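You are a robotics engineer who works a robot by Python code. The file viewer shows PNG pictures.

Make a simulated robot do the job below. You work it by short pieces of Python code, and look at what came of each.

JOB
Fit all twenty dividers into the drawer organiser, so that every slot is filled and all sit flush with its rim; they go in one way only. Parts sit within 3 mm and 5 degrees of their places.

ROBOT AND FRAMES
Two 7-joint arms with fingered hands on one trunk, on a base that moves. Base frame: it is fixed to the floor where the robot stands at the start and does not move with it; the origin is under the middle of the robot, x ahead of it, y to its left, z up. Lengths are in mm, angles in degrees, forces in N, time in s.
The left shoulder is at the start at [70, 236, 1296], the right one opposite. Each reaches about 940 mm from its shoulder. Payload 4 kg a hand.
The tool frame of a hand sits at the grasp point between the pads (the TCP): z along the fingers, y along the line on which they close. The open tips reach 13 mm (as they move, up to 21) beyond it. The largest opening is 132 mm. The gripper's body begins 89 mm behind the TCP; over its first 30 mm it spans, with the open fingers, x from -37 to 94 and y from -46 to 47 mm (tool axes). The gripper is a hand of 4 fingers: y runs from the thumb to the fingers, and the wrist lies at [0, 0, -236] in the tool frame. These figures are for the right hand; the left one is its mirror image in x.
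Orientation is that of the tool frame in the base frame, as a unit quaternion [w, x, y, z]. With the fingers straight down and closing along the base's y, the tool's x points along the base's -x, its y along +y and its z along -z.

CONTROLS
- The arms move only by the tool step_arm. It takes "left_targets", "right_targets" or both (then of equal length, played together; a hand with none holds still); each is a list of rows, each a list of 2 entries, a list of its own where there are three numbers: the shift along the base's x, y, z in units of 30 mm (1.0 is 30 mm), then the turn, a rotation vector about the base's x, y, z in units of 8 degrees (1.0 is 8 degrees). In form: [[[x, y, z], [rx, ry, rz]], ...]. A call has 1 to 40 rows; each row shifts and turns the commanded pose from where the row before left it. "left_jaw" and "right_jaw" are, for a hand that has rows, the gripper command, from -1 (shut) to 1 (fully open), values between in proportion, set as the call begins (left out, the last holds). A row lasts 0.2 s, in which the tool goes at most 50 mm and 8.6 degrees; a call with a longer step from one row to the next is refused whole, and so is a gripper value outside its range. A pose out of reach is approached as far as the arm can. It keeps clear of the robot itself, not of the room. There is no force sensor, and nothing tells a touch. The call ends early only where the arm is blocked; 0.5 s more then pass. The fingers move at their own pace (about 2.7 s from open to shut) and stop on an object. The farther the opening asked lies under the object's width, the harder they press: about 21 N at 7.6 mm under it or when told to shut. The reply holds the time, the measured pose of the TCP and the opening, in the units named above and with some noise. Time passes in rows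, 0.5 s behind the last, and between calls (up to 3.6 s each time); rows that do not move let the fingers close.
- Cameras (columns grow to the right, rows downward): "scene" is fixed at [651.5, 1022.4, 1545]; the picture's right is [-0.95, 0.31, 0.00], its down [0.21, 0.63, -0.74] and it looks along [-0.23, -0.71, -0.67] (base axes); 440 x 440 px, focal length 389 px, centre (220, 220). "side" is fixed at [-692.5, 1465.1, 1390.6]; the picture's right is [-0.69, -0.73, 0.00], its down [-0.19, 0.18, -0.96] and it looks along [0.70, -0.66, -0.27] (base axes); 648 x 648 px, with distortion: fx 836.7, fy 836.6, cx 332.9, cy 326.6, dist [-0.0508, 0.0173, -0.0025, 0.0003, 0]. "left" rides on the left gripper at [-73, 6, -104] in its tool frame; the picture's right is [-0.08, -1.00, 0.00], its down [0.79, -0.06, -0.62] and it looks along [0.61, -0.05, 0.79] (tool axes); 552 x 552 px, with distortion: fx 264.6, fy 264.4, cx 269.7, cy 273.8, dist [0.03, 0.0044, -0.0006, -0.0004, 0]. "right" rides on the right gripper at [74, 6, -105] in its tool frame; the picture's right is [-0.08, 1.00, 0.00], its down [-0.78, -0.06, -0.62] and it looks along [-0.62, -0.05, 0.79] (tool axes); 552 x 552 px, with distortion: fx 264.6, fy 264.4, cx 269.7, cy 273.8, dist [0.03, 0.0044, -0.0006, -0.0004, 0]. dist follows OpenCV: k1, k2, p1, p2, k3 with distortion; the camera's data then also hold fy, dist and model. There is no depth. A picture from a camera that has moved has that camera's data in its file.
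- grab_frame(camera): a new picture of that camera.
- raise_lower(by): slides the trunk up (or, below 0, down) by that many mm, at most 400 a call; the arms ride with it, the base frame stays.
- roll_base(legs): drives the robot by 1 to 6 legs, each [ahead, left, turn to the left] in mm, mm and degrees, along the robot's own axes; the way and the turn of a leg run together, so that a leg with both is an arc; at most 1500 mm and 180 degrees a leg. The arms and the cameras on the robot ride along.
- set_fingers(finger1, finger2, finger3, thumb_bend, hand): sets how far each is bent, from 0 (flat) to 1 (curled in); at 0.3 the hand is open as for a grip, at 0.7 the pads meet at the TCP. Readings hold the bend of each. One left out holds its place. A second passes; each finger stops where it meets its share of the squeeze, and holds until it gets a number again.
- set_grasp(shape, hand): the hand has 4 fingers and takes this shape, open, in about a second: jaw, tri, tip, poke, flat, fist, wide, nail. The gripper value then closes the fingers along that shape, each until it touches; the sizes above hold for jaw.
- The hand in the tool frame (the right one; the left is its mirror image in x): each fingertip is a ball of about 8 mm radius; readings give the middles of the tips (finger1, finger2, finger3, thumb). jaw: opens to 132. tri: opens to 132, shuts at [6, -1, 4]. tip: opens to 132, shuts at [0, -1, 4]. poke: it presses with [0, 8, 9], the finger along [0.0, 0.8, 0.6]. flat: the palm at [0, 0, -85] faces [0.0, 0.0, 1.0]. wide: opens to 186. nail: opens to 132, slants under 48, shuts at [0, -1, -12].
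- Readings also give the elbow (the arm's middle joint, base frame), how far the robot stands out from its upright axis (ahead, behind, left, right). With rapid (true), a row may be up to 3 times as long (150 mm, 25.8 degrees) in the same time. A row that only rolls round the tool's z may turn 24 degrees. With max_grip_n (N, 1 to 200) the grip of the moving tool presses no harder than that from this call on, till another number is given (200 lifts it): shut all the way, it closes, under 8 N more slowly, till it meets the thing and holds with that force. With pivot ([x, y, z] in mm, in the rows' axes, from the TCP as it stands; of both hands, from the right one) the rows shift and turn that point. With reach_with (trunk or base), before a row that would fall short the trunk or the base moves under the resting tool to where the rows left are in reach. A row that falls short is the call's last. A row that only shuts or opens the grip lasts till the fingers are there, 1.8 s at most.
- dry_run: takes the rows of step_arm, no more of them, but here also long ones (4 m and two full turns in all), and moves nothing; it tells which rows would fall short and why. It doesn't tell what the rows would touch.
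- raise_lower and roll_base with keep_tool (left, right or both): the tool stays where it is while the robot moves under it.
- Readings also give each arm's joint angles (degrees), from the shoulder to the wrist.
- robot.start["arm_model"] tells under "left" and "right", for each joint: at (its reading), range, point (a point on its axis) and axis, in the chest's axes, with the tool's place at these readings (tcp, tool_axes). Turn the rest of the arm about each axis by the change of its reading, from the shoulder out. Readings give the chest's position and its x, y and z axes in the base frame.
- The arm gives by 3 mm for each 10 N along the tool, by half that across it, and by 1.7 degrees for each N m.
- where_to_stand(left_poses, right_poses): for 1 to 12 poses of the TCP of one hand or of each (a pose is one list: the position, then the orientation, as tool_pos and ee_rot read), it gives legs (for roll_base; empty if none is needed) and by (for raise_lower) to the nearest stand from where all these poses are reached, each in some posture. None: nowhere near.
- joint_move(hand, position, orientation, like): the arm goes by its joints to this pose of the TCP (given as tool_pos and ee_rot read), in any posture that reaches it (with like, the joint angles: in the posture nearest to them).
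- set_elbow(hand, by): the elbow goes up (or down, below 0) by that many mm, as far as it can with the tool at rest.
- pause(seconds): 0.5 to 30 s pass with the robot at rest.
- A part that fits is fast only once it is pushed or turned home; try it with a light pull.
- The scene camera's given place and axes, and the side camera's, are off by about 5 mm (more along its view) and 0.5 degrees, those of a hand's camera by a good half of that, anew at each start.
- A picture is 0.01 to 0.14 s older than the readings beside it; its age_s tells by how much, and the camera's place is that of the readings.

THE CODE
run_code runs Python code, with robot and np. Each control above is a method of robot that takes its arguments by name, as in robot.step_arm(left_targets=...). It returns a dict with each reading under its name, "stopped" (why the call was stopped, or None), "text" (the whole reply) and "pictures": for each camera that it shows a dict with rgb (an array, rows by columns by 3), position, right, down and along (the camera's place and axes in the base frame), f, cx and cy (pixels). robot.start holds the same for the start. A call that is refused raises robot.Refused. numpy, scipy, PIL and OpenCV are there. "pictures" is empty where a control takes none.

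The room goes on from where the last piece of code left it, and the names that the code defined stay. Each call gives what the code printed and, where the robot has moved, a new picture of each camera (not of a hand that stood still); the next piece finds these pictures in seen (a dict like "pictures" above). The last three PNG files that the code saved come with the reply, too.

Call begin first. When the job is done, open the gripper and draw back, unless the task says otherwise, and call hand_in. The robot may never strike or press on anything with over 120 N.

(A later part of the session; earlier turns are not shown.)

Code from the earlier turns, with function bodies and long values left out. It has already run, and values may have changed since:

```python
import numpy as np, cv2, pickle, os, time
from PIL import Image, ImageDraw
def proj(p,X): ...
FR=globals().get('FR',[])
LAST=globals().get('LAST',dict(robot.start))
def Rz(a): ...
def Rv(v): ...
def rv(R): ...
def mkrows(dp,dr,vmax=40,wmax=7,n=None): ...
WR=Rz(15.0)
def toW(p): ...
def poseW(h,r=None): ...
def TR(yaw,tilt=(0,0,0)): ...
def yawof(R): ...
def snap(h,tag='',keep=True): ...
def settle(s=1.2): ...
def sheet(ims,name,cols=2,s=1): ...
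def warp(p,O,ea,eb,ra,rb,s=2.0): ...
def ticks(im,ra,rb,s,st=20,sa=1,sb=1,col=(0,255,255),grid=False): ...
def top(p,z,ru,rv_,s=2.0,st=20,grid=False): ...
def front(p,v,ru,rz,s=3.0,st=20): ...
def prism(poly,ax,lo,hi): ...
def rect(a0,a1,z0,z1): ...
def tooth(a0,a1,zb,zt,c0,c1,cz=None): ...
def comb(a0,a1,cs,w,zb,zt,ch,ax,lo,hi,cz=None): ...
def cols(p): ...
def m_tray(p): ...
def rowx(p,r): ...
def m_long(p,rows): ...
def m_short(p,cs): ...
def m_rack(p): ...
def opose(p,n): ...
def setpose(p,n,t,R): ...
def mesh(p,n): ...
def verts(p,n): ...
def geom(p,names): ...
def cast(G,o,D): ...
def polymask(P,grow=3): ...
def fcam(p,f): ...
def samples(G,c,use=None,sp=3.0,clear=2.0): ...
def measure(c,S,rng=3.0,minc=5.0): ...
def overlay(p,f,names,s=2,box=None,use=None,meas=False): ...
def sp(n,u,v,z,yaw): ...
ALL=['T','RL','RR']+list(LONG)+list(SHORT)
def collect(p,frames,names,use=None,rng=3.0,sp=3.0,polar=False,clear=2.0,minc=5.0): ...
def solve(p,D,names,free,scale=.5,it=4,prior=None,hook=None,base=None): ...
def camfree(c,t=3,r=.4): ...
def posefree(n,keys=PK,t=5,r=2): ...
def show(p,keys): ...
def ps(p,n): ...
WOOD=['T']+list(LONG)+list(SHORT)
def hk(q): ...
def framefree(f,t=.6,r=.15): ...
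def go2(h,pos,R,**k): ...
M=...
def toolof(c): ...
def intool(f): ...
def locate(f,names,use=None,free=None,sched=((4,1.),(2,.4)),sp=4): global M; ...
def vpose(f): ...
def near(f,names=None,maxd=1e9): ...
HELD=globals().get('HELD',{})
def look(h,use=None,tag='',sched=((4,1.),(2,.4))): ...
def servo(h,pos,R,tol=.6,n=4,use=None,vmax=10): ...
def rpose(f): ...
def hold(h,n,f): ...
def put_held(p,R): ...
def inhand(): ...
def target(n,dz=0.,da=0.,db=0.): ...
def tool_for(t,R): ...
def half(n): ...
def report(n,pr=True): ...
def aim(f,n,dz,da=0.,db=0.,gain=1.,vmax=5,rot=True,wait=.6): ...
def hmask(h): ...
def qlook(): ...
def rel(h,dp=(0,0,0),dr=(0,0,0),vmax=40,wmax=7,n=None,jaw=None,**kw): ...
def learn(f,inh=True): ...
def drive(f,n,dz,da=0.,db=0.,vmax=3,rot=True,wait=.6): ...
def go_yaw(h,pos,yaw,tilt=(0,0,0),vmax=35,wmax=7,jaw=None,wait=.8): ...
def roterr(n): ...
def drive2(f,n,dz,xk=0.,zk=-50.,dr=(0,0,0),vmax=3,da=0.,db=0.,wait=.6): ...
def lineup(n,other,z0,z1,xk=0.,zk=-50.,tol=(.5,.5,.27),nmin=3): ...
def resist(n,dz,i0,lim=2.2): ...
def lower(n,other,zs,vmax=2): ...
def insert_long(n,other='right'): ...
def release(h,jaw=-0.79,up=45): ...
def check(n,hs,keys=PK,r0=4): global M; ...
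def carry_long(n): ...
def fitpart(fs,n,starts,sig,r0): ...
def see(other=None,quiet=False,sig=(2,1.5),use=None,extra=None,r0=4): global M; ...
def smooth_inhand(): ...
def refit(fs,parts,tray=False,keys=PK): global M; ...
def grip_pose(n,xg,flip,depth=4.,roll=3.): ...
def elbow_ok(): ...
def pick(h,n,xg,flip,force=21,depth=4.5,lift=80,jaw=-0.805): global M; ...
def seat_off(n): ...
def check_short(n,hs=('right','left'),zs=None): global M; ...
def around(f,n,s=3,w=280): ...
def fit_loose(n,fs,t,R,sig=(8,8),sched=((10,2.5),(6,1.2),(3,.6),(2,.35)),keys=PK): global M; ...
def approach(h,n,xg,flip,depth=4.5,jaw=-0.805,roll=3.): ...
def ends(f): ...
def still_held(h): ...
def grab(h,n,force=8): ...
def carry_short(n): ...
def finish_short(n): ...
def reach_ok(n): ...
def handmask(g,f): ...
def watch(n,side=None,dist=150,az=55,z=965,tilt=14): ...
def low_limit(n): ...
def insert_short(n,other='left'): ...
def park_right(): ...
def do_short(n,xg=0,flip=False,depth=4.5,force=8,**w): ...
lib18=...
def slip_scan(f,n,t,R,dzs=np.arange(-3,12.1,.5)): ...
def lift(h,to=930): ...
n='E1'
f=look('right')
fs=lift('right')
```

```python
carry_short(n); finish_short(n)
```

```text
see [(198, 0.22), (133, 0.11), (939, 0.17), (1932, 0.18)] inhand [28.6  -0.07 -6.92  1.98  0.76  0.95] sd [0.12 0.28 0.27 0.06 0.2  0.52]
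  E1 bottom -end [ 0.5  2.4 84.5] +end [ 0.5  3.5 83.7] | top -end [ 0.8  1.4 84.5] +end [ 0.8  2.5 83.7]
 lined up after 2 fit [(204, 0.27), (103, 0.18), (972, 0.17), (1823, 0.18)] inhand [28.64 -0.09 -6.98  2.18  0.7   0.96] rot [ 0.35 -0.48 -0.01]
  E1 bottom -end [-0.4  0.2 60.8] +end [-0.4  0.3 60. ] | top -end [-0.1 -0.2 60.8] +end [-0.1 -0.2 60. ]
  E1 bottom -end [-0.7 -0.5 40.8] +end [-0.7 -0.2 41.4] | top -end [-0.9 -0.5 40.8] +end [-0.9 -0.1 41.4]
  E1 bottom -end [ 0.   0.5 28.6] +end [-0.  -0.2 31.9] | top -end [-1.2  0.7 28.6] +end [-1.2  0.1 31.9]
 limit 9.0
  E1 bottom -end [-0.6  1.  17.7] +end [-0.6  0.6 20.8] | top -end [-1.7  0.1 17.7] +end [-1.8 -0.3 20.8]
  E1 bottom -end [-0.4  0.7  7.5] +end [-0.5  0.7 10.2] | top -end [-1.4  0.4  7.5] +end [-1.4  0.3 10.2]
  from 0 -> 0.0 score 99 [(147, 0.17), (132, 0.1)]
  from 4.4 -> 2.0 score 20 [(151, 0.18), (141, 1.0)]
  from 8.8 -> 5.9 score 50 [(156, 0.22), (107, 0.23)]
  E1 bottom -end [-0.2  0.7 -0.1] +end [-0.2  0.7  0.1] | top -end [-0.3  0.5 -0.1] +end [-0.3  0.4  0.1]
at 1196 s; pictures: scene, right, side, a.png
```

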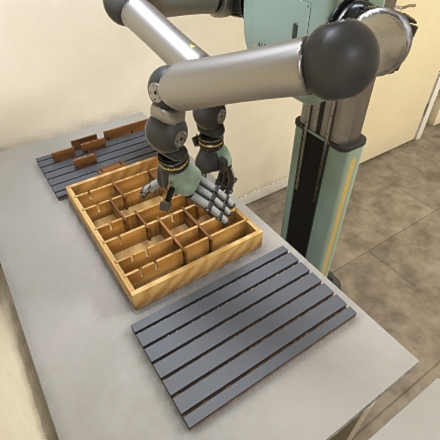

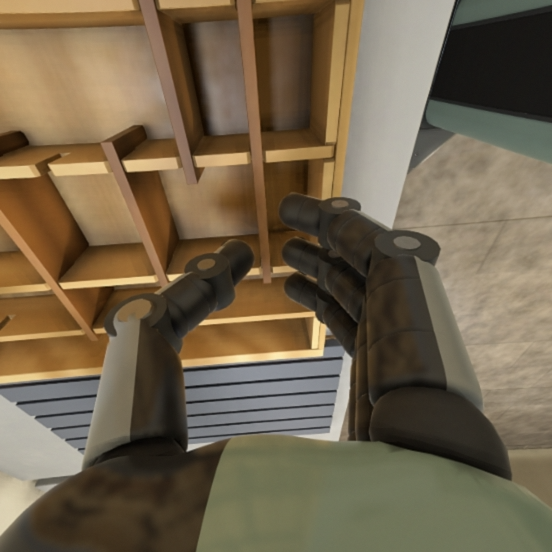

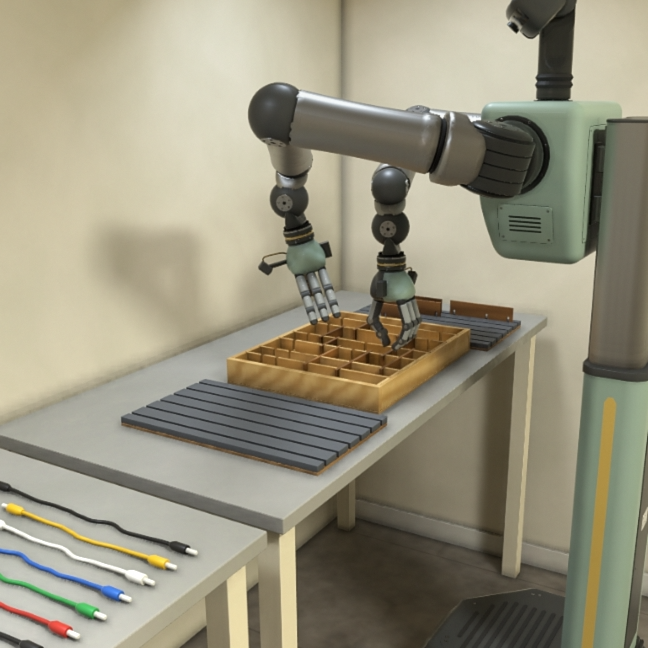

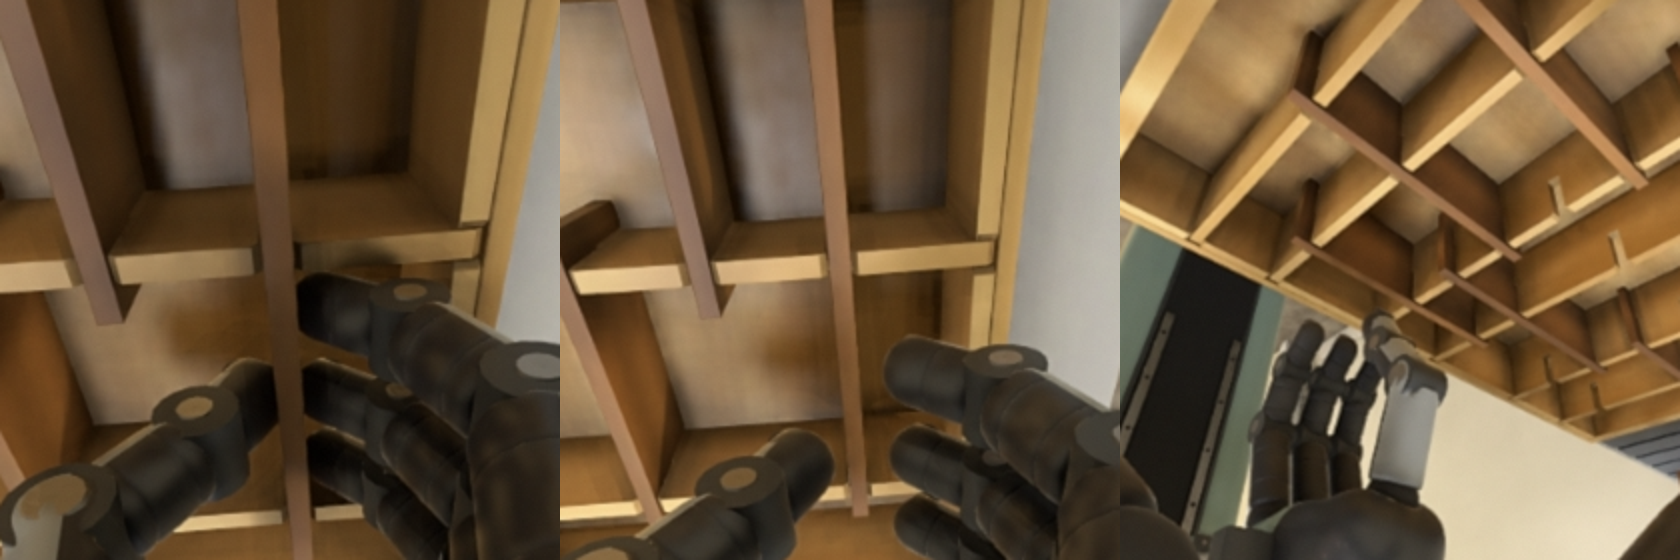

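```python
n='F1'
park_right()
watch(n,side=1,dist=165,az=45)
reach_ok(n)
def elb(h='right'): return WR.T@np.array(LAST[h+'_elbow'])
go_yaw('right',[512,-280,930],120,wait=0); print(elb(),LAST['right_joint angles'])
go_yaw('right',[512,-300,930],181,wait=.5); print(elb(),LAST['right_joint angles'])
go_yaw('right',[512,-370,925],181,wait=.5); print(elb(),LAST['right_joint angles'])
```

```text
[ 327.13 -479.92 1334.5 ] [113.6, 69.4, -128.4, 126.7, -71.7, -3.6, -65.8]
[ 320.05 -485.89 1335.6 ] [117.5, 71.1, -132.6, 124.7, -71.8, -2.2, -130.4]
[ 273.79 -500.52 1308.1 ] [115.5, 80.3, -129.2, 116.7, -75.7, -2.6, -146.3]
at 1209 s; pictures: scene, right, left, side
```

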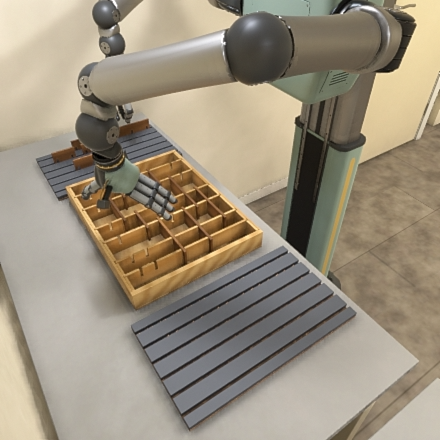

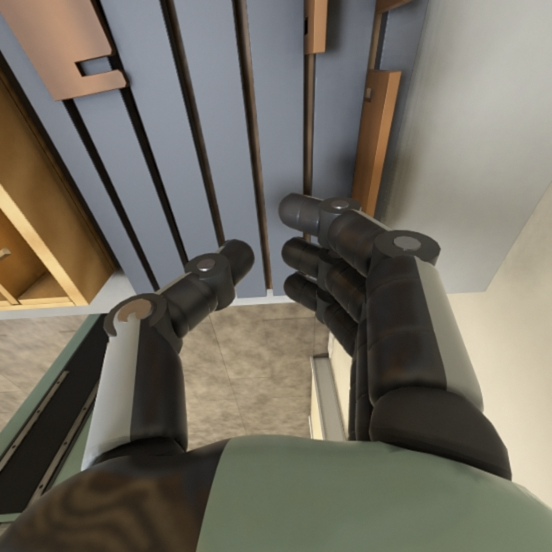

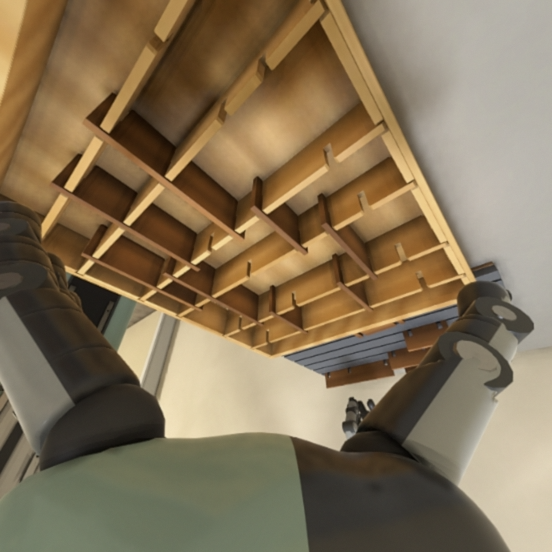

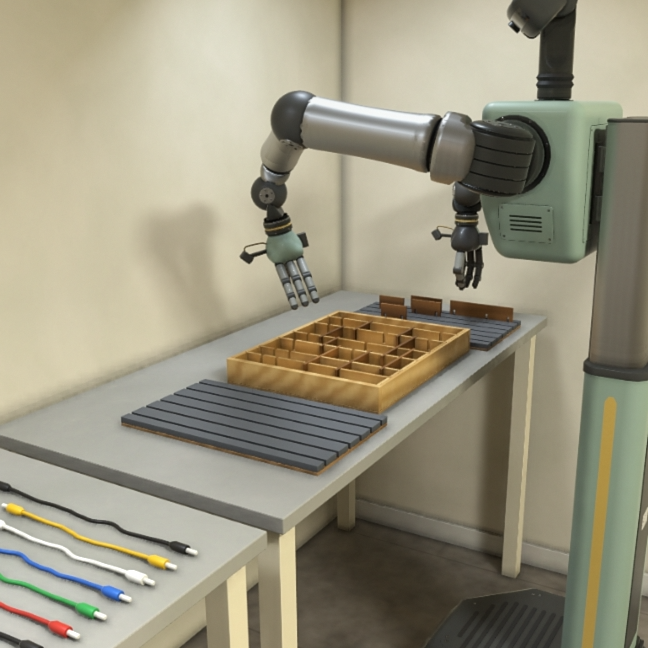

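```python
approach('right',n,-21,True,6.); print(elb(),LAST['right_joint angles'])
grab('right',n,10); fs=lift('right')
sheet([overlay(M,fs[0],ALL,s=1.6)],'a.png',1)
```

```text
Traceback (most recent call last):
  File "code87", line 1, in <module>
    approach('right',n,-21,True,6.); print(elb(),LAST['right_joint angles'])
    ~~~~~~~~^^^^^^^^^^^^^^^^^^^^^^^
  File "code58", line 18, in approach
    if f['inf']['med']>.35 or f['inf']['n']<150: raise RuntimeError('bad fit %s'%f['inf']['med'])
                                                 ^^^^^^^^^^^^^^^^^^^^^^^^^^^^^^^^^^^^^^^^^^^^^^^^
RuntimeError: bad fit 0.10219384283497243
at 1211 s; pictures: scene, right, side
```

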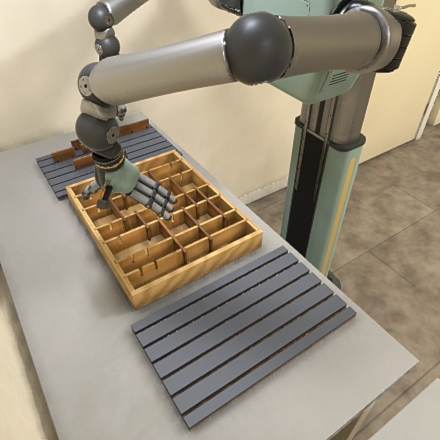

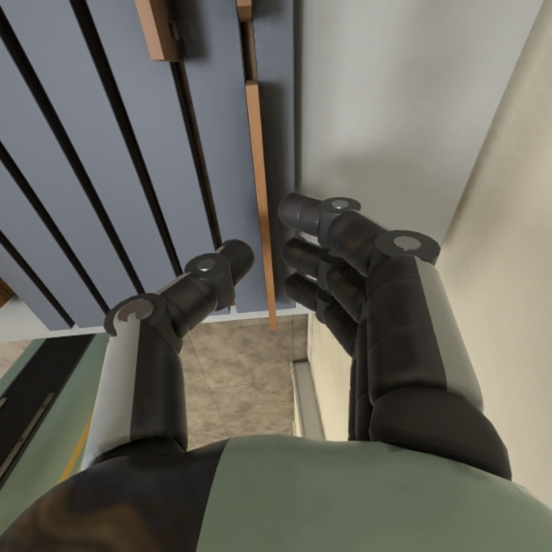

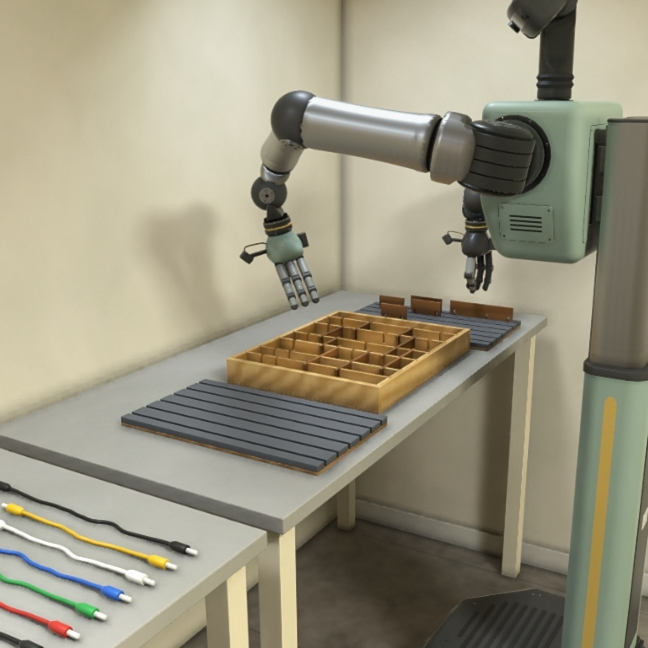

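```python
print(WOOD,ALL)
f=look('right'); print(vpose(f)[0],rv(vpose(f)[1]@TR(181).T),f['inf']['n'],f['inf']['med'],f['inf']['sd'])
f=look('right',use=WOOD+['RR']); print(vpose(f)[0],rv(vpose(f)[1]@TR(181).T),f['inf']['n'],f['inf']['med'],f['inf']['sd'])
print(poseW('right')[0],grip_pose(n,-21,True,6.)[0],elb(),LAST['right_joint angles'])
sheet([overlay(M,f,ALL,s=1.8)],'a.png',1)
```

```text
['T', 'L1', 'L2', 'L3', 'L4', 'L5', 'L6', 'A1', 'A2', 'B1', 'B2', 'C1', 'C2', 'C3', 'D1', 'D2', 'E1', 'E2', 'E3', 'F1', 'F2'] ['T', 'RL', 'RR', 'L1', 'L2', 'L3', 'L4', 'L5', 'L6', 'A1', 'A2', 'B1', 'B2', 'C1', 'C2', 'C3', 'D1', 'D2', 'E1', 'E2', 'E3', 'F1', 'F2']
[ 511.9  -442.54  902.46] [-3.34 -0.19  0.45] 107 0.10974155347296556 {'f578.t0': np.float64(0.8203075667822473), 'f578.t1': np.float64(1.0397425573455024), 'f578.t2': np.float64(0.7336260918205704), 'f578.r0': np.float64(0.37660215276488457), 'f578.r1': np.float64(0.26050556451127865), 'f578.r2': np.float64(0.0667519802466873)}
[ 511.94 -442.6   902.44] [-3.25 -0.13  0.46] 672 0.1113136763169795 {'f579.t0': np.float64(0.3389256319923429), 'f579.t1': np.float64(0.24139230544097326), 'f579.t2': np.float64(0.2598847236076318), 'f579.r0': np.float64(0.07841176560038426), 'f579.r1': np.float64(0.08373663195575894), 'f579.r2': np.float64(0.04149552812892764)}
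[ 512.79 -442.71  902.  ] [ 513.46 -442.57  848.24] [ 252.15 -509.01 1295.9 ] [113.0, 84.5, -129.2, 107.9, -74.7, -6.2, -159.0]
at 1211 s; pictures: a.png
```

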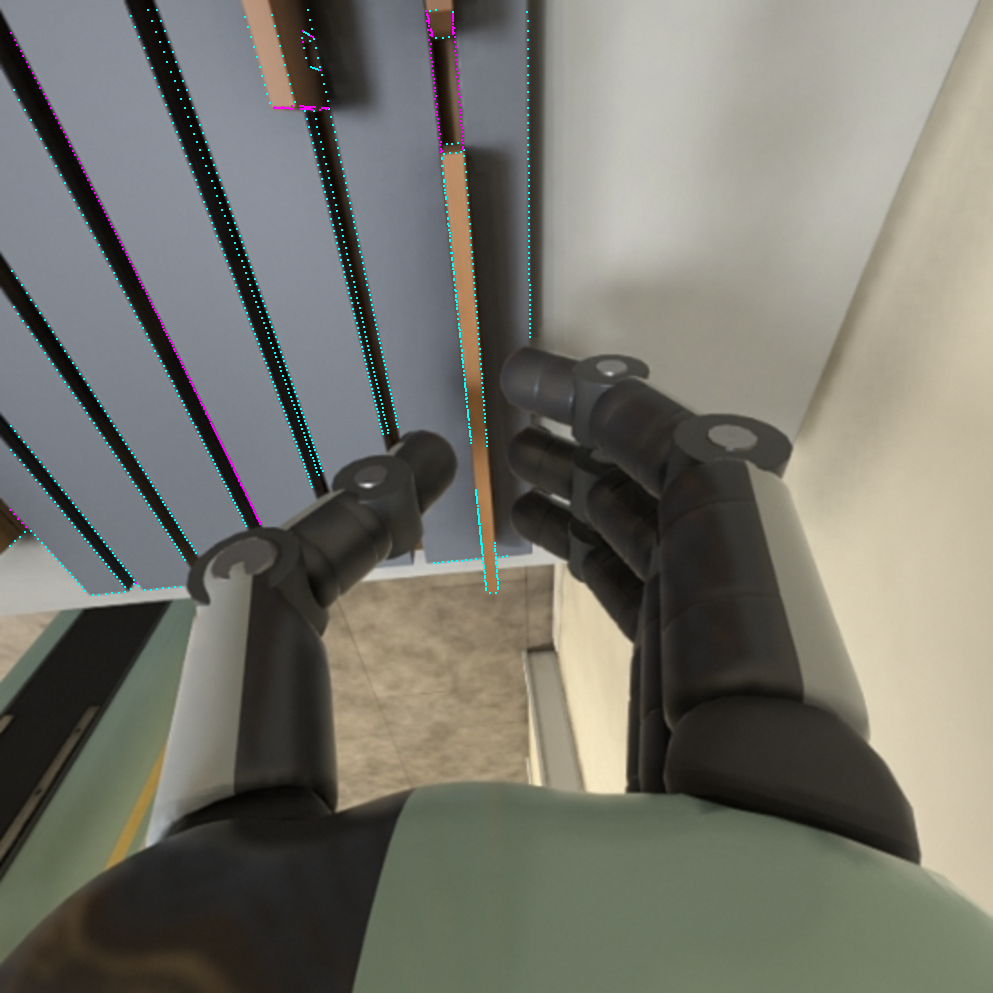

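```python
WOOD0=list(WOOD); WOOD=WOOD0+['RR']
approach('right',n,-21,True,6.); print(elb(),LAST['right_joint angles'])
grab('right',n,10); fs=lift('right')
sheet([overlay(M,fs[0],ALL,s=1.6)],'a.png',1)
```

```text
at grip [ 0.39 -0.98 -0.3 ] [ 0.25 -0.07 -0.05] 12.8 fit 605 0.14
[ 271.29 -504.82 1289.2 ] [103.6, 81.3, -129.8, 103.7, -64.5, -6.8, -160.1]
 gripped 1.1 [-21.4   -0.64  -6.42   2.65  -0.05  -0.08]
 lift 869.5 slip -1.0 score 227 91
 lift 872 slip -1.0 score 224 84
 lift 890 slip -1.0 score 273 37
 lift 930 slip -1.0 score 287 33
 see [(261, 0.17), (661, 0.12)] inhand [-21.43   0.28  -6.27   3.63  -0.32   0.35] sd [0.25 0.16 0.65 0.07 0.26 0.25]
at 1234 s; pictures: scene, right, side, a.png
```

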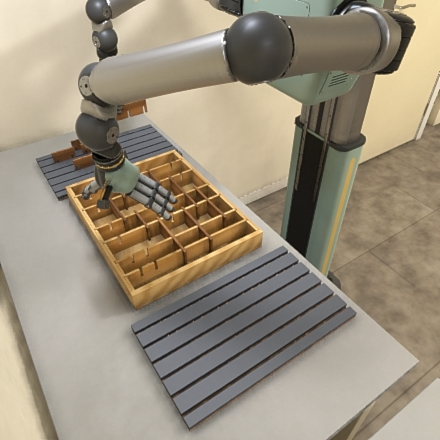

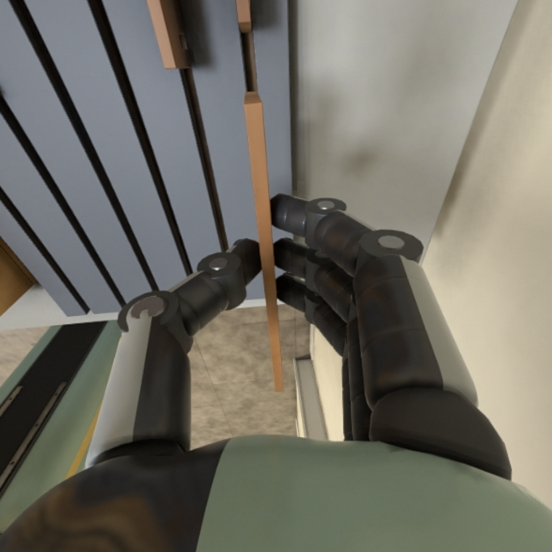

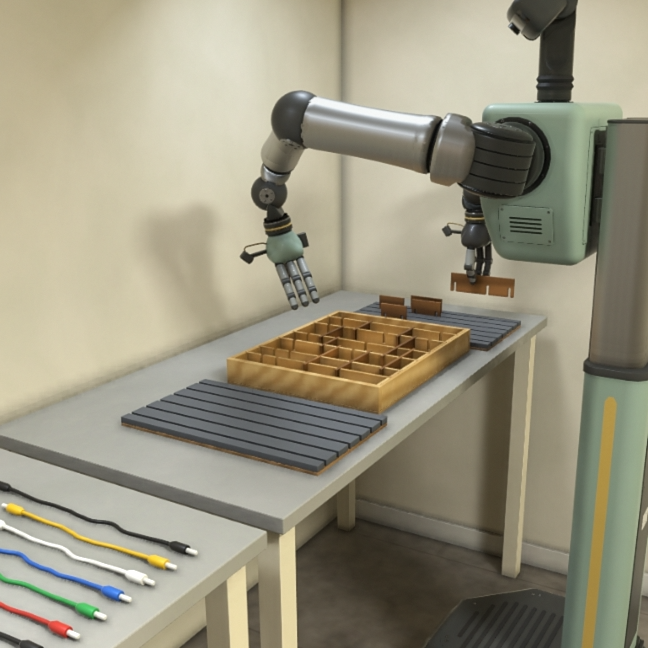

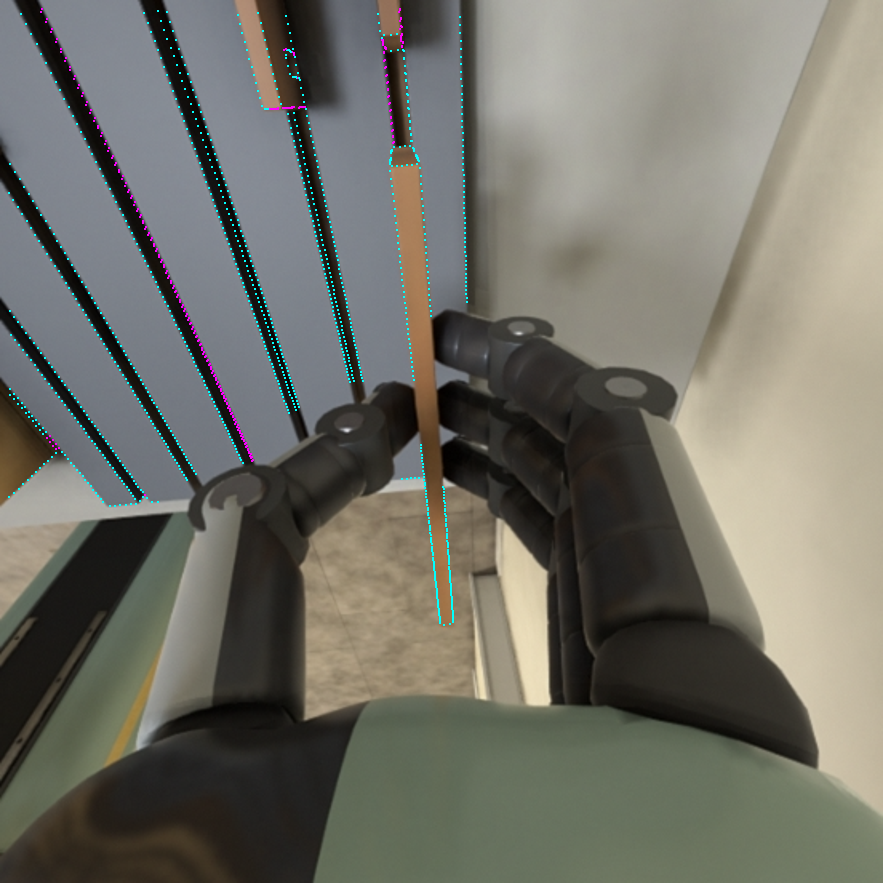

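```python
WOOD=list(WOOD0)
carry_short(n); finish_short(n)
```

```text
see [(262, 0.18), (134, 0.16), (1340, 0.25), (1909, 0.25)] inhand [-21.45   0.59  -5.93   4.22   0.26  -0.4 ] sd [0.12 0.11 0.26 0.05 0.22 0.21]
  F1 bottom -end [-0.7 -2.2 87. ] +end [-0.7 -0.4 86.1] | top -end [-0.4 -1.7 87. ] +end [-0.4  0.1 86.1]
 lined up after 3 fit [(253, 0.12), (128, 0.21), (1419, 0.29), (1878, 0.25)] inhand [-21.32   0.42  -6.18   3.56   0.12  -0.16] rot [ 0.17 -0.07 -0.14]
  F1 bottom -end [-0.9 -0.1 60. ] +end [-0.9  0.3 59.5] | top -end [-0.8 -0.2 60. ] +end [-0.8  0.2 59.5]
  F1 bottom -end [-0.7  1.1 41.9] +end [-0.7  1.5 41.8] | top -end [-0.7  1.  41.9] +end [-0.7  1.4 41.8]
  F1 bottom -end [-0.   0.1 32. ] +end [-0.   1.  30.9] | top -end [ 0.3  1.4 32. ] +end [ 0.3  2.3 30.9]
  F1 bottom -end [ 0.1 -0.1 28.4] +end [ 0.   1.  28.1] | top -end [ 0.1  0.4 28.4] +end [ 0.1  1.5 28.1]
  F1 bottom -end [-0.4  0.2 27.6] +end [-0.4  1.2 27.3] | top -end [-0.3  0.7 27.6] +end [-0.3  1.7 27.3]
  F1 bottom -end [ 0.   0.1 27.6] +end [ 0.   1.1 27.3] | top -end [ 0.1  0.4 27.6] +end [ 0.1  1.4 27.3]
  F1 bottom -end [ 0.  -0.4 27.1] +end [ 0.   0.6 26.3] | top -end [ 0.3 -0.8 27.1] +end [ 0.3  0.2 26.3]
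 limit 9.0
  F1 bottom -end [ 0.1  0.2 18.4] +end [ 0.1  0.6 18.4] | top -end [ 0.1 -0.1 18.4] +end [ 0.1  0.3 18.4]
  F1 bottom -end [-1.  -0.1 11.8] +end [-1.  -0.4  9.8] | top -end [-0.3  0.3 11.8] +end [-0.3  0.   9.8]
  from 0 -> 0.3 score 79 [(130, 0.18), (131, 0.16)]
  from 5.4 -> 5.2 score 34 [(135, 0.23), (128, 0.63)]
  from 10.8 -> 10.0 score 22 [(146, 0.36), (110, 1.29)]
  F1 bottom -end [-0.3  0.6  0.4] +end [-0.3  0.8  0.1] | top -end [-0.2  0.2  0.4] +end [-0.2  0.3  0.1]
at 1265 s; pictures: scene, right, side, a.png
```

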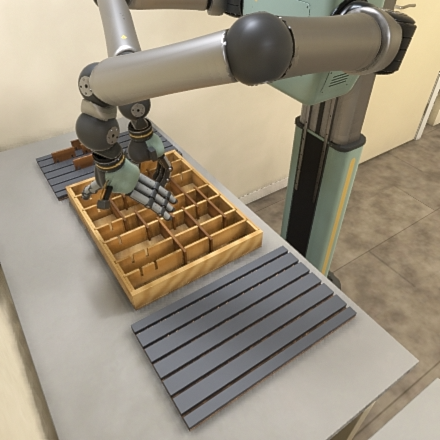

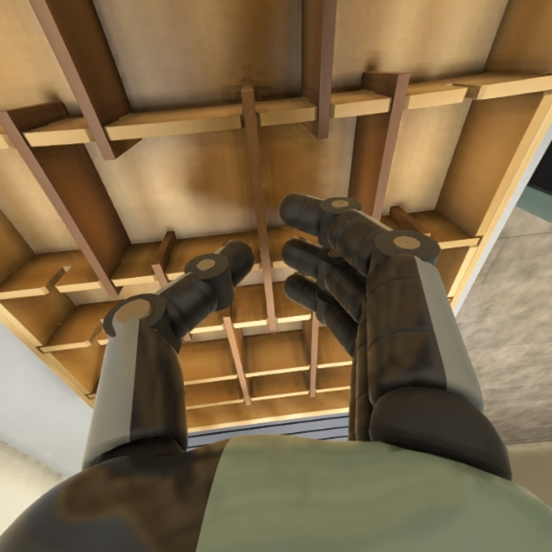

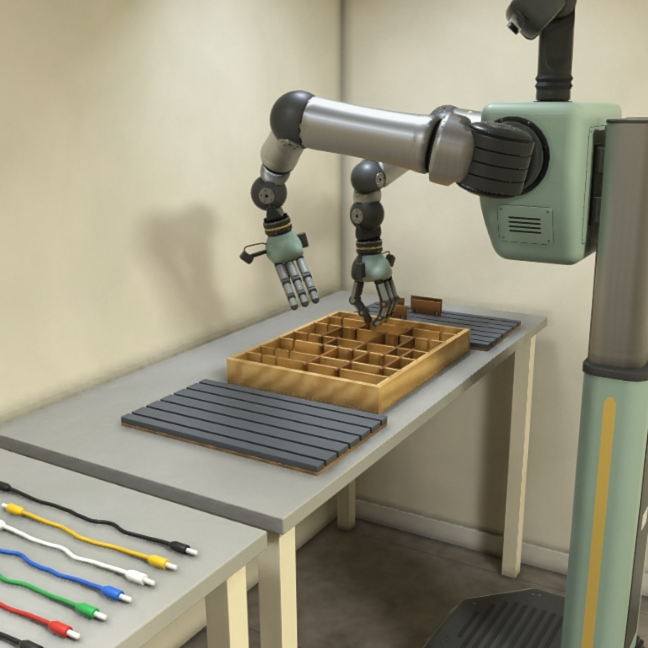

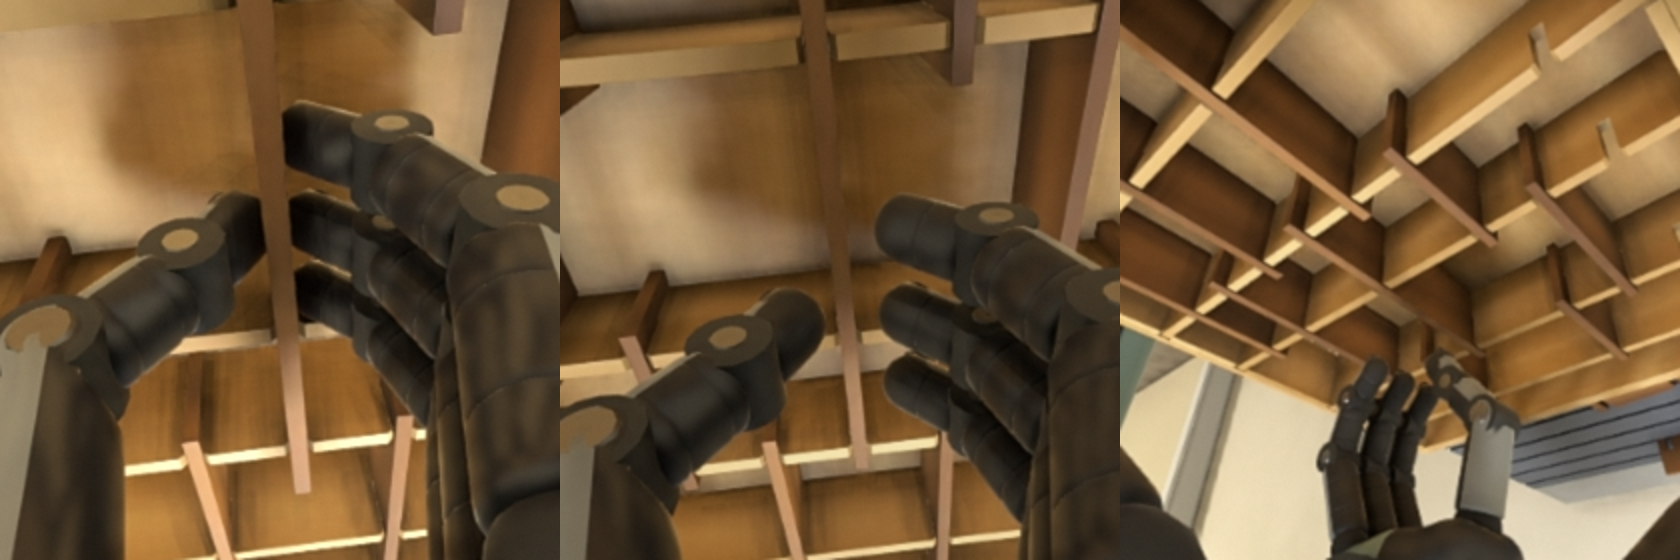

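```python
park_right()
def dr_test(h,pos,R):
    p,R0=poseW(h); r=robot.dry_run(**{h+'_targets':mkrows(WR@(np.asarray(pos)+[0,0,80]-p),WR@rv(R@R0.T),n=6)+mkrows([0,0,-80],[0,0,0],n=2)})
    return r['text'][:420]
for k in('F2','E2','C3','E3'):
    print(k,'pick',dr_test('right',*grip_pose(k,0,False,6.)))
    print(k,'place',dr_test('right',target(k)[0]+[0,0,5],TR(91,(0,4,0))))
print(LAST['trunk travel left (down, up)'],LAST['stands out'])
```

```text
F2 pick every row is in reach
right fingertips at the last pose, as now bent (base frame): [[718.0, -247.0, 842.0], [740.0, -242.0, 842.0], [762.0, -234.0, 842.0], [748.0, -271.0, 843.0]]
F2 place every row is in reach
right fingertips at the last pose, as now bent (base frame): [[730.0, 70.0, 853.0], [724.0, 92.0, 853.0], [717.0, 114.0, 853.0], [753.0, 101.0, 853.0]]
E2 pick every row is in reach
right fingertips at the last pose, as now bent (base frame): [[690.0, -214.0, 842.0], [712.0, -209.0, 842.0], [734.0, -201.0, 842.0], [720.0, -238.0, 843.0]]
E2 place right hand would fall short: row 6, 8 (row 6: the arm would meet the other arm; short by 9.0 mm and 1.0 degrees; the last pose is in reach with the trunk moved by -50.0 mm; with reach_with the robot looks for a place from which the rows are in reach)
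right fingertips at the last pose, as now bent (base frame): [[686.0, 220.0, 853.0], [681.0, 242.0, 853.0], [674.0, 264.0, 853.0], [710.0, 251.0, 853.0]]
C3 pick every row is in reach
right fingertips at the last pose, as now bent (base frame): [[723.0, -121.0, 842.0], [745.0, -116.0, 842.0], [767.0, -108.0, 842.0], [754.0, -145.0, 843.0]]
C3 place right hand would fall short: row 5, 6, 7, 8 (row 5: the arm would meet the other arm; short by 39.0 mm and 4.0 degrees; no clear posture reaches the last pose from here; it does with the base 100.0 mm ahead and 0.0 to the left; with reach_with the robot looks for a place from which the rows are in reach)
right fingertips at the last pose, as now bent (base frame): [[613.0, 337.0, 853.0], [608.0, 359.0, 853.0], [601.0
E3 pick every row is in reach
right fingertips at the last pose, as now bent (base frame): [[790.0, -185.0, 842.0], [812.0, -180.0, 842.0], [834.0, -173.0, 842.0], [820.0, -209.0, 843.0]]
E3 place right hand would fall short: row 5, 6, 7, 8 (row 5: the arm would meet the other arm; short by 60.0 mm and 6.0 degrees; no clear posture reaches the last pose from here; it does with the base 200.0 mm ahead and 0.0 to the left; with reach_with the robot looks for a place from which the rows are in reach)
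right fingertips at the last pose, as now bent (base frame): [[650.0, 348.0, 853.0], [644.0, 370.0, 853.0], [637.0
[-775.0, 165.0] [680.0, 288.0, 366.0, 605.0]
at 1268 s; pictures: scene, right, side
```

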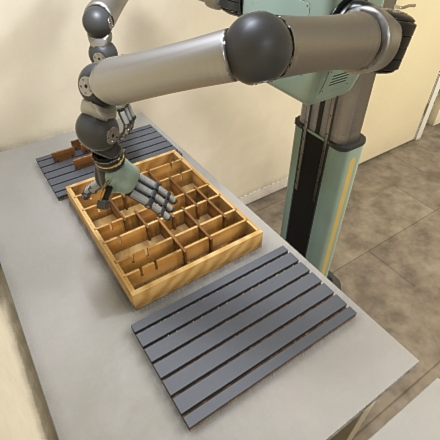

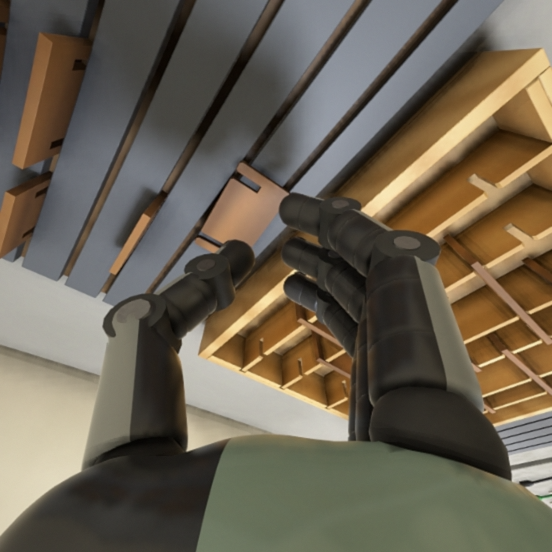

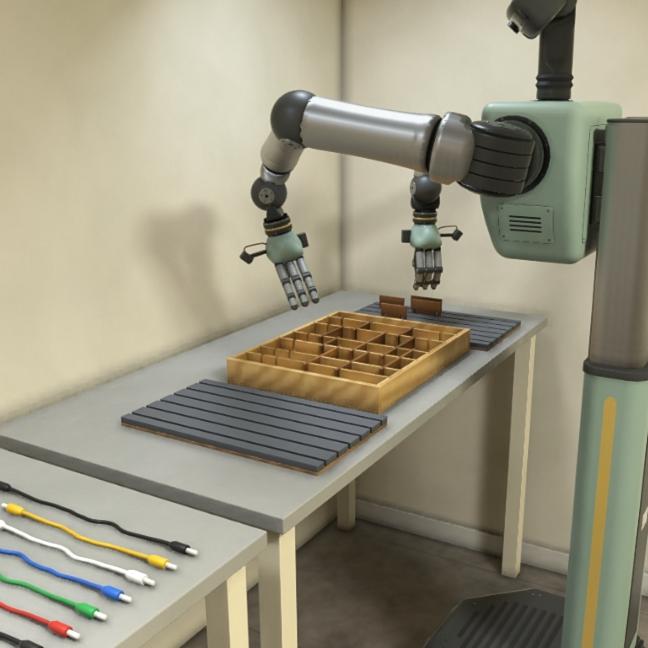

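```python
n='E2'
watch(n,side=-1,dist=170,az=45)
print(poseW('left')[0]); reach_ok(n)
WOOD=WOOD0+['RR']
approach('right',n,0,False,5.5); print(elb(),LAST['right_joint angles'])
grab('right',n,10); fs=lift('right')
WOOD=list(WOOD0)
sheet([overlay(M,fs[0],ALL,s=1.6)],'a.png',1)
```

```text
[611.92 177.99 965.  ]
 at grip [-0.57  0.84  0.42] [-0.1   0.04 -0.39] 14.1 fit 938 0.16
[ 376.8  -457.62 1284.6 ] [89.3, 62.6, -114.7, 82.0, -63.8, 5.7, 19.7]
 gripped 3.0 [-0.39 -0.29 -5.48  3.12 -0.05 -0.42]
 lift 869.5 slip -0.5 score 294 29
 lift 872 slip -0.5 score 313 28
 lift 890 slip -0.5 score 249 29
 lift 930 slip 0.5 score 172 32
 see [(140, 0.08), (851, 0.12)] inhand [-0.24 -0.58 -5.38  3.53 -0.22 -0.84] sd [0.31 0.15 0.64 0.15 0.57 0.2 ]
at 1296 s; pictures: scene, right, left, side, a.png
```

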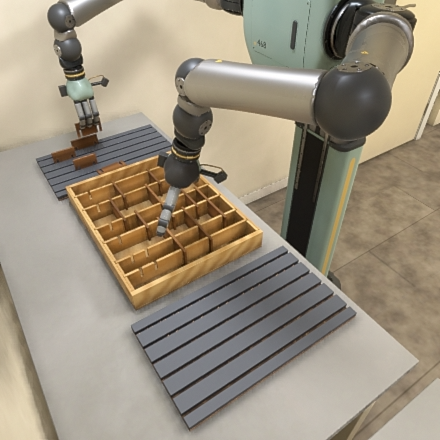

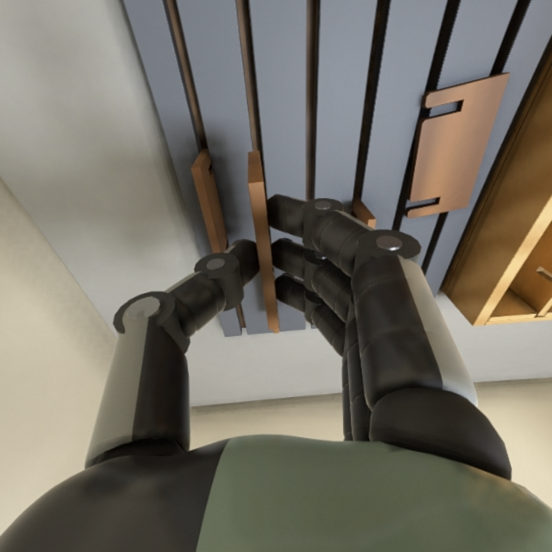

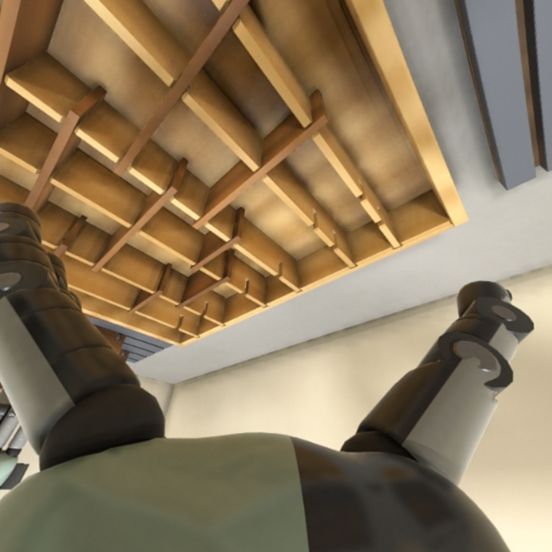

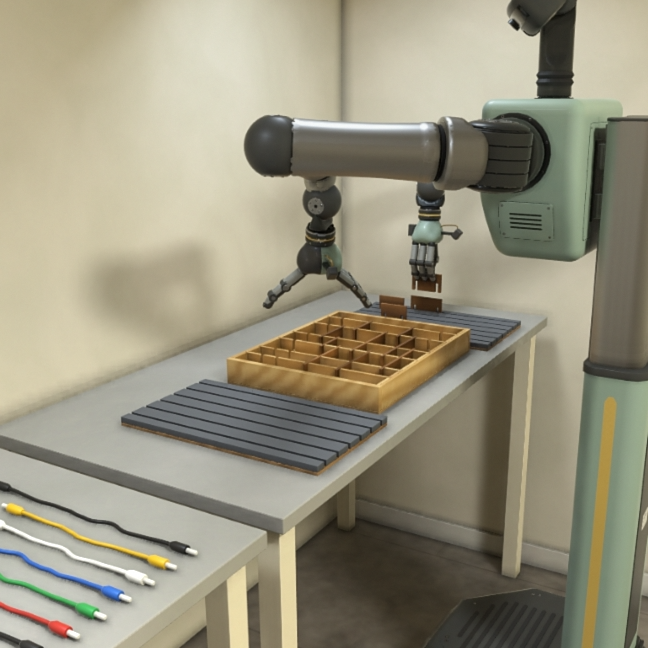

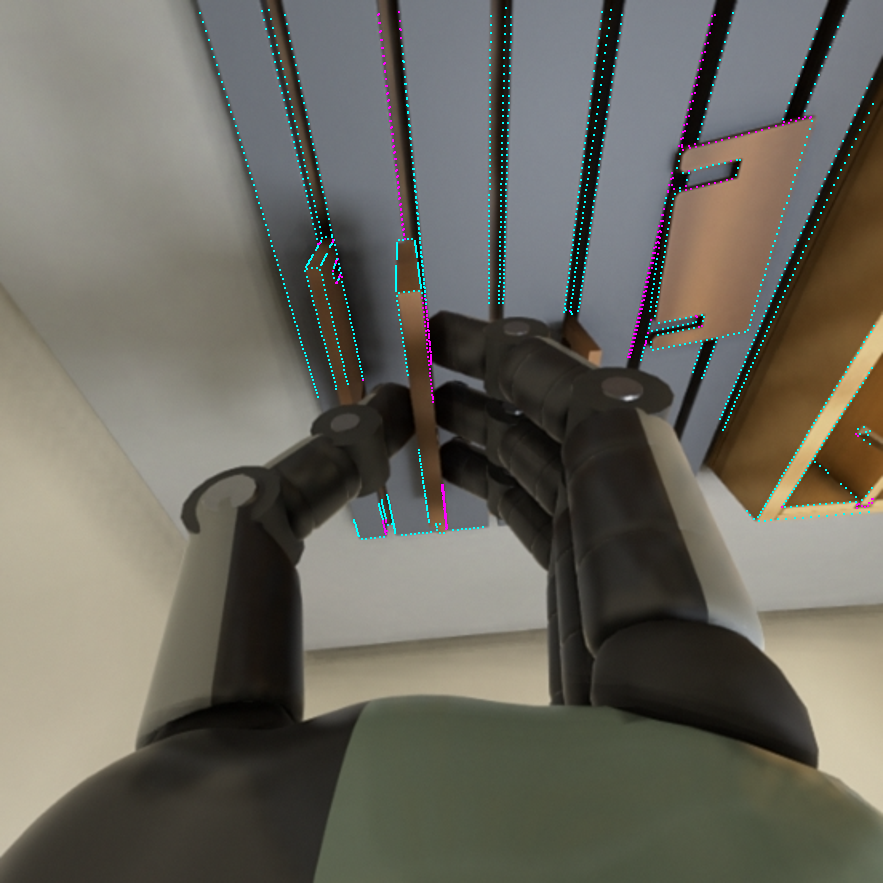

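```python
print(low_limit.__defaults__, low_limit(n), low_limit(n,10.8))
low_limit.__defaults__=(10.6,)
carry_short(n); finish_short(n)
```

```text
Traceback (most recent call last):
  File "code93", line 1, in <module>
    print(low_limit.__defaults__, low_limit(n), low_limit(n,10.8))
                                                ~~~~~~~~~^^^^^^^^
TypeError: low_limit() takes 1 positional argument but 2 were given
at 1296 s; pictures: none, as the robot has not moved
```

```python
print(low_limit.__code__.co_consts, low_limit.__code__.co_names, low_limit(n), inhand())
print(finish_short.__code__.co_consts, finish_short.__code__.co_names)
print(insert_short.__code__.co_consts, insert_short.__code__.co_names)
```

```text
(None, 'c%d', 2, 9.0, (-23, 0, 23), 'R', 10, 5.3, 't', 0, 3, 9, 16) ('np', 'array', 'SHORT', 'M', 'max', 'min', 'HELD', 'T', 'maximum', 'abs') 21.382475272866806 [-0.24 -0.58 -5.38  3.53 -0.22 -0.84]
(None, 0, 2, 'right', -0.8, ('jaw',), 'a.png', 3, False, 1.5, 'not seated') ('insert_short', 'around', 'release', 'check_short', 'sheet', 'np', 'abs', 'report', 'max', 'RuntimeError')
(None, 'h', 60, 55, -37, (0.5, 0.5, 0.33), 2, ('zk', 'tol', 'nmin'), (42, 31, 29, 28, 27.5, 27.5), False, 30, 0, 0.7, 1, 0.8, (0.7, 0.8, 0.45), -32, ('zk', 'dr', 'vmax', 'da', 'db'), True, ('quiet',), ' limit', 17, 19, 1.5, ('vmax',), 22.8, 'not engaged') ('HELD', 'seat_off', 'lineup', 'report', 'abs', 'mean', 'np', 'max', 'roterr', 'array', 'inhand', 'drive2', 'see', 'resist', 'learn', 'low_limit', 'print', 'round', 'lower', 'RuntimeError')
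at 1296 s; pictures: none, as the robot has not moved
```

```python
carry_short(n); finish_short(n)
```

```text
see [(232, 0.26), (73, 0.21), (1103, 0.26), (1923, 0.2)] inhand [-0.8  -0.37 -4.86  3.52 -0.39 -1.69] sd [0.13 0.21 0.36 0.13 0.41 0.22]
  E2 bottom -end [-1.4 -0.9 82.9] +end [-1.4 -0.1 83.4] | top -end [-1.8 -1.1 82.9] +end [-1.8 -0.4 83.4]
 lined up after 3 fit [(126, 0.17), (66, 0.16), (1144, 0.28), (1861, 0.2)] inhand [-0.3  -0.32 -6.42  3.85 -1.7  -1.64] rot [ 0.43  0.01 -0.13]
  E2 bottom -end [-0.3 -0.1 54.9] +end [-0.3  0.  54.4] | top -end [ 0.1 -0.1 54.9] +end [ 0.1  0.  54.4]
  E2 bottom -end [ 0.   1.1 43.5] +end [ 0.   1.2 42.4] | top -end [ 0.9  1.1 43.5] +end [ 0.9  1.2 42.4]
  E2 bottom -end [-0.4  0.1 31.2] +end [-0.4  0.2 29.7] | top -end [ 0.8  0.5 31.2] +end [ 0.8  0.6 29.7]
 limit 21.8
  E2 bottom -end [-0.5 -1.1 24.3] +end [-0.5 -0.3 21.8] | top -end [ 1.6  0.2 24.2] +end [ 1.5  1.  21.8]
Traceback (most recent call last):
  File "code95", line 1, in <module>
    carry_short(n); finish_short(n)
                    ~~~~~~~~~~~~^^^
  File "code67", line 18, in insert_short
    if report(n,False)[:,2].max()>22.8: raise RuntimeError('not engaged')
                                        ^^^^^^^^^^^^^^^^^^^^^^^^^^^^^^^^^
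RuntimeError: not engaged
at 1315 s; pictures: scene, right, side
```

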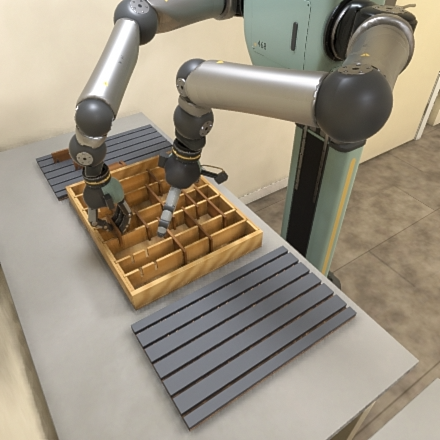

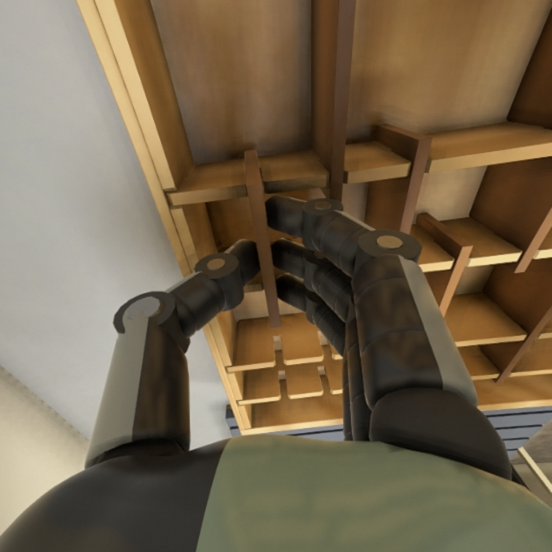

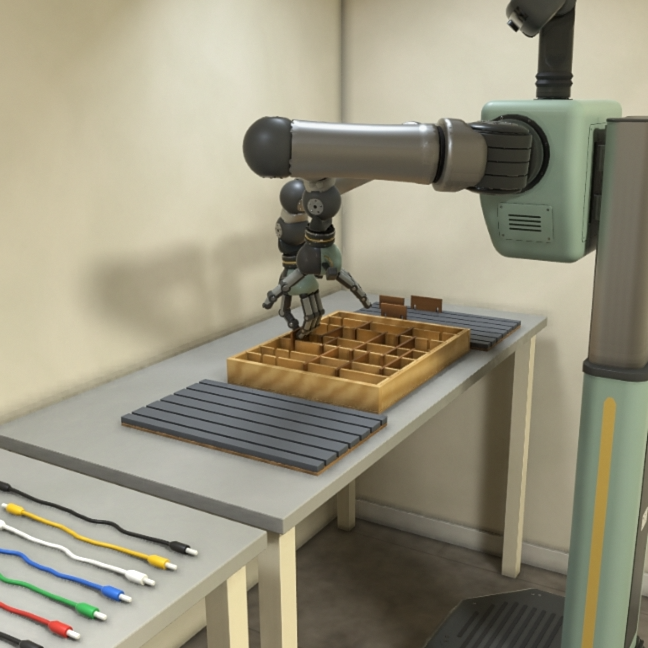

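```python
for i in range(3):
    fs=see('left',quiet=False); report(n)
def zoom(f,n,s=6,w=130,ov=True,dz=-15):
    c=proj(fcam(M,f),opose(M,n)[0]+[0,0,dz]); x,y=[int(np.clip(v-w/2,0,552-w)) for v in c]
    if ov: return overlay(M,f,ALL,s=s,box=(x,y,x+w,y+w))
    return Image.fromarray(f['rgb']).crop((x,y,x+w,y+w)).resize((int(w*s),int(w*s)),Image.BICUBIC)
sheet([zoom(fs[1],n,6,130,False),zoom(fs[1],n,6,130),zoom(fs[0],n,3.3,236,False),zoom(fs[0],n,3.3,236)],'a.png',2)
print(LAST['right_fingertips'],LAST['right_joint angles'])
```

```text
see [(149, 0.12), (41, 0.12), (1153, 0.31), (1826, 0.22)] inhand [-0.64 -0.16 -5.65  5.12  0.63 -2.22] sd [0.09 0.27 0.46 0.13 0.46 0.26]
  E2 bottom -end [-0.5 -1.1 24.4] +end [-0.6 -0.3 21.8] | top -end [ 1.6  0.2 24.3] +end [ 1.5  1.  21.8]
 see [(150, 0.14), (41, 0.1), (1156, 0.3), (1833, 0.22)] inhand [-0.65 -0.15 -5.67  5.11  0.65 -2.23] sd [0.09 0.26 0.46 0.13 0.43 0.26]
  E2 bottom -end [-0.5 -1.1 24.4] +end [-0.6 -0.3 21.9] | top -end [ 1.6  0.2 24.4] +end [ 1.5  1.  21.8]
 see [(146, 0.14), (41, 0.1), (1150, 0.3), (1823, 0.22)] inhand [-0.67 -0.15 -5.73  5.13  0.7  -2.22] sd [0.09 0.42 0.53 0.13 0.72 0.26]
  E2 bottom -end [-0.5 -1.1 24.5] +end [-0.6 -0.3 21.9] | top -end [ 1.6  0.2 24.4] +end [ 1.5  1.  21.8]
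[[23.8, 7.3, 4.3], [0.7, 7.8, 4.9], [-22.9, 8.9, 4.9], [-0.2, -11.2, 2.8]] [91.6, -6.4, -124.7, 50.4, -66.2, 24.8, -28.9]
at 1315 s; pictures: a.png
```

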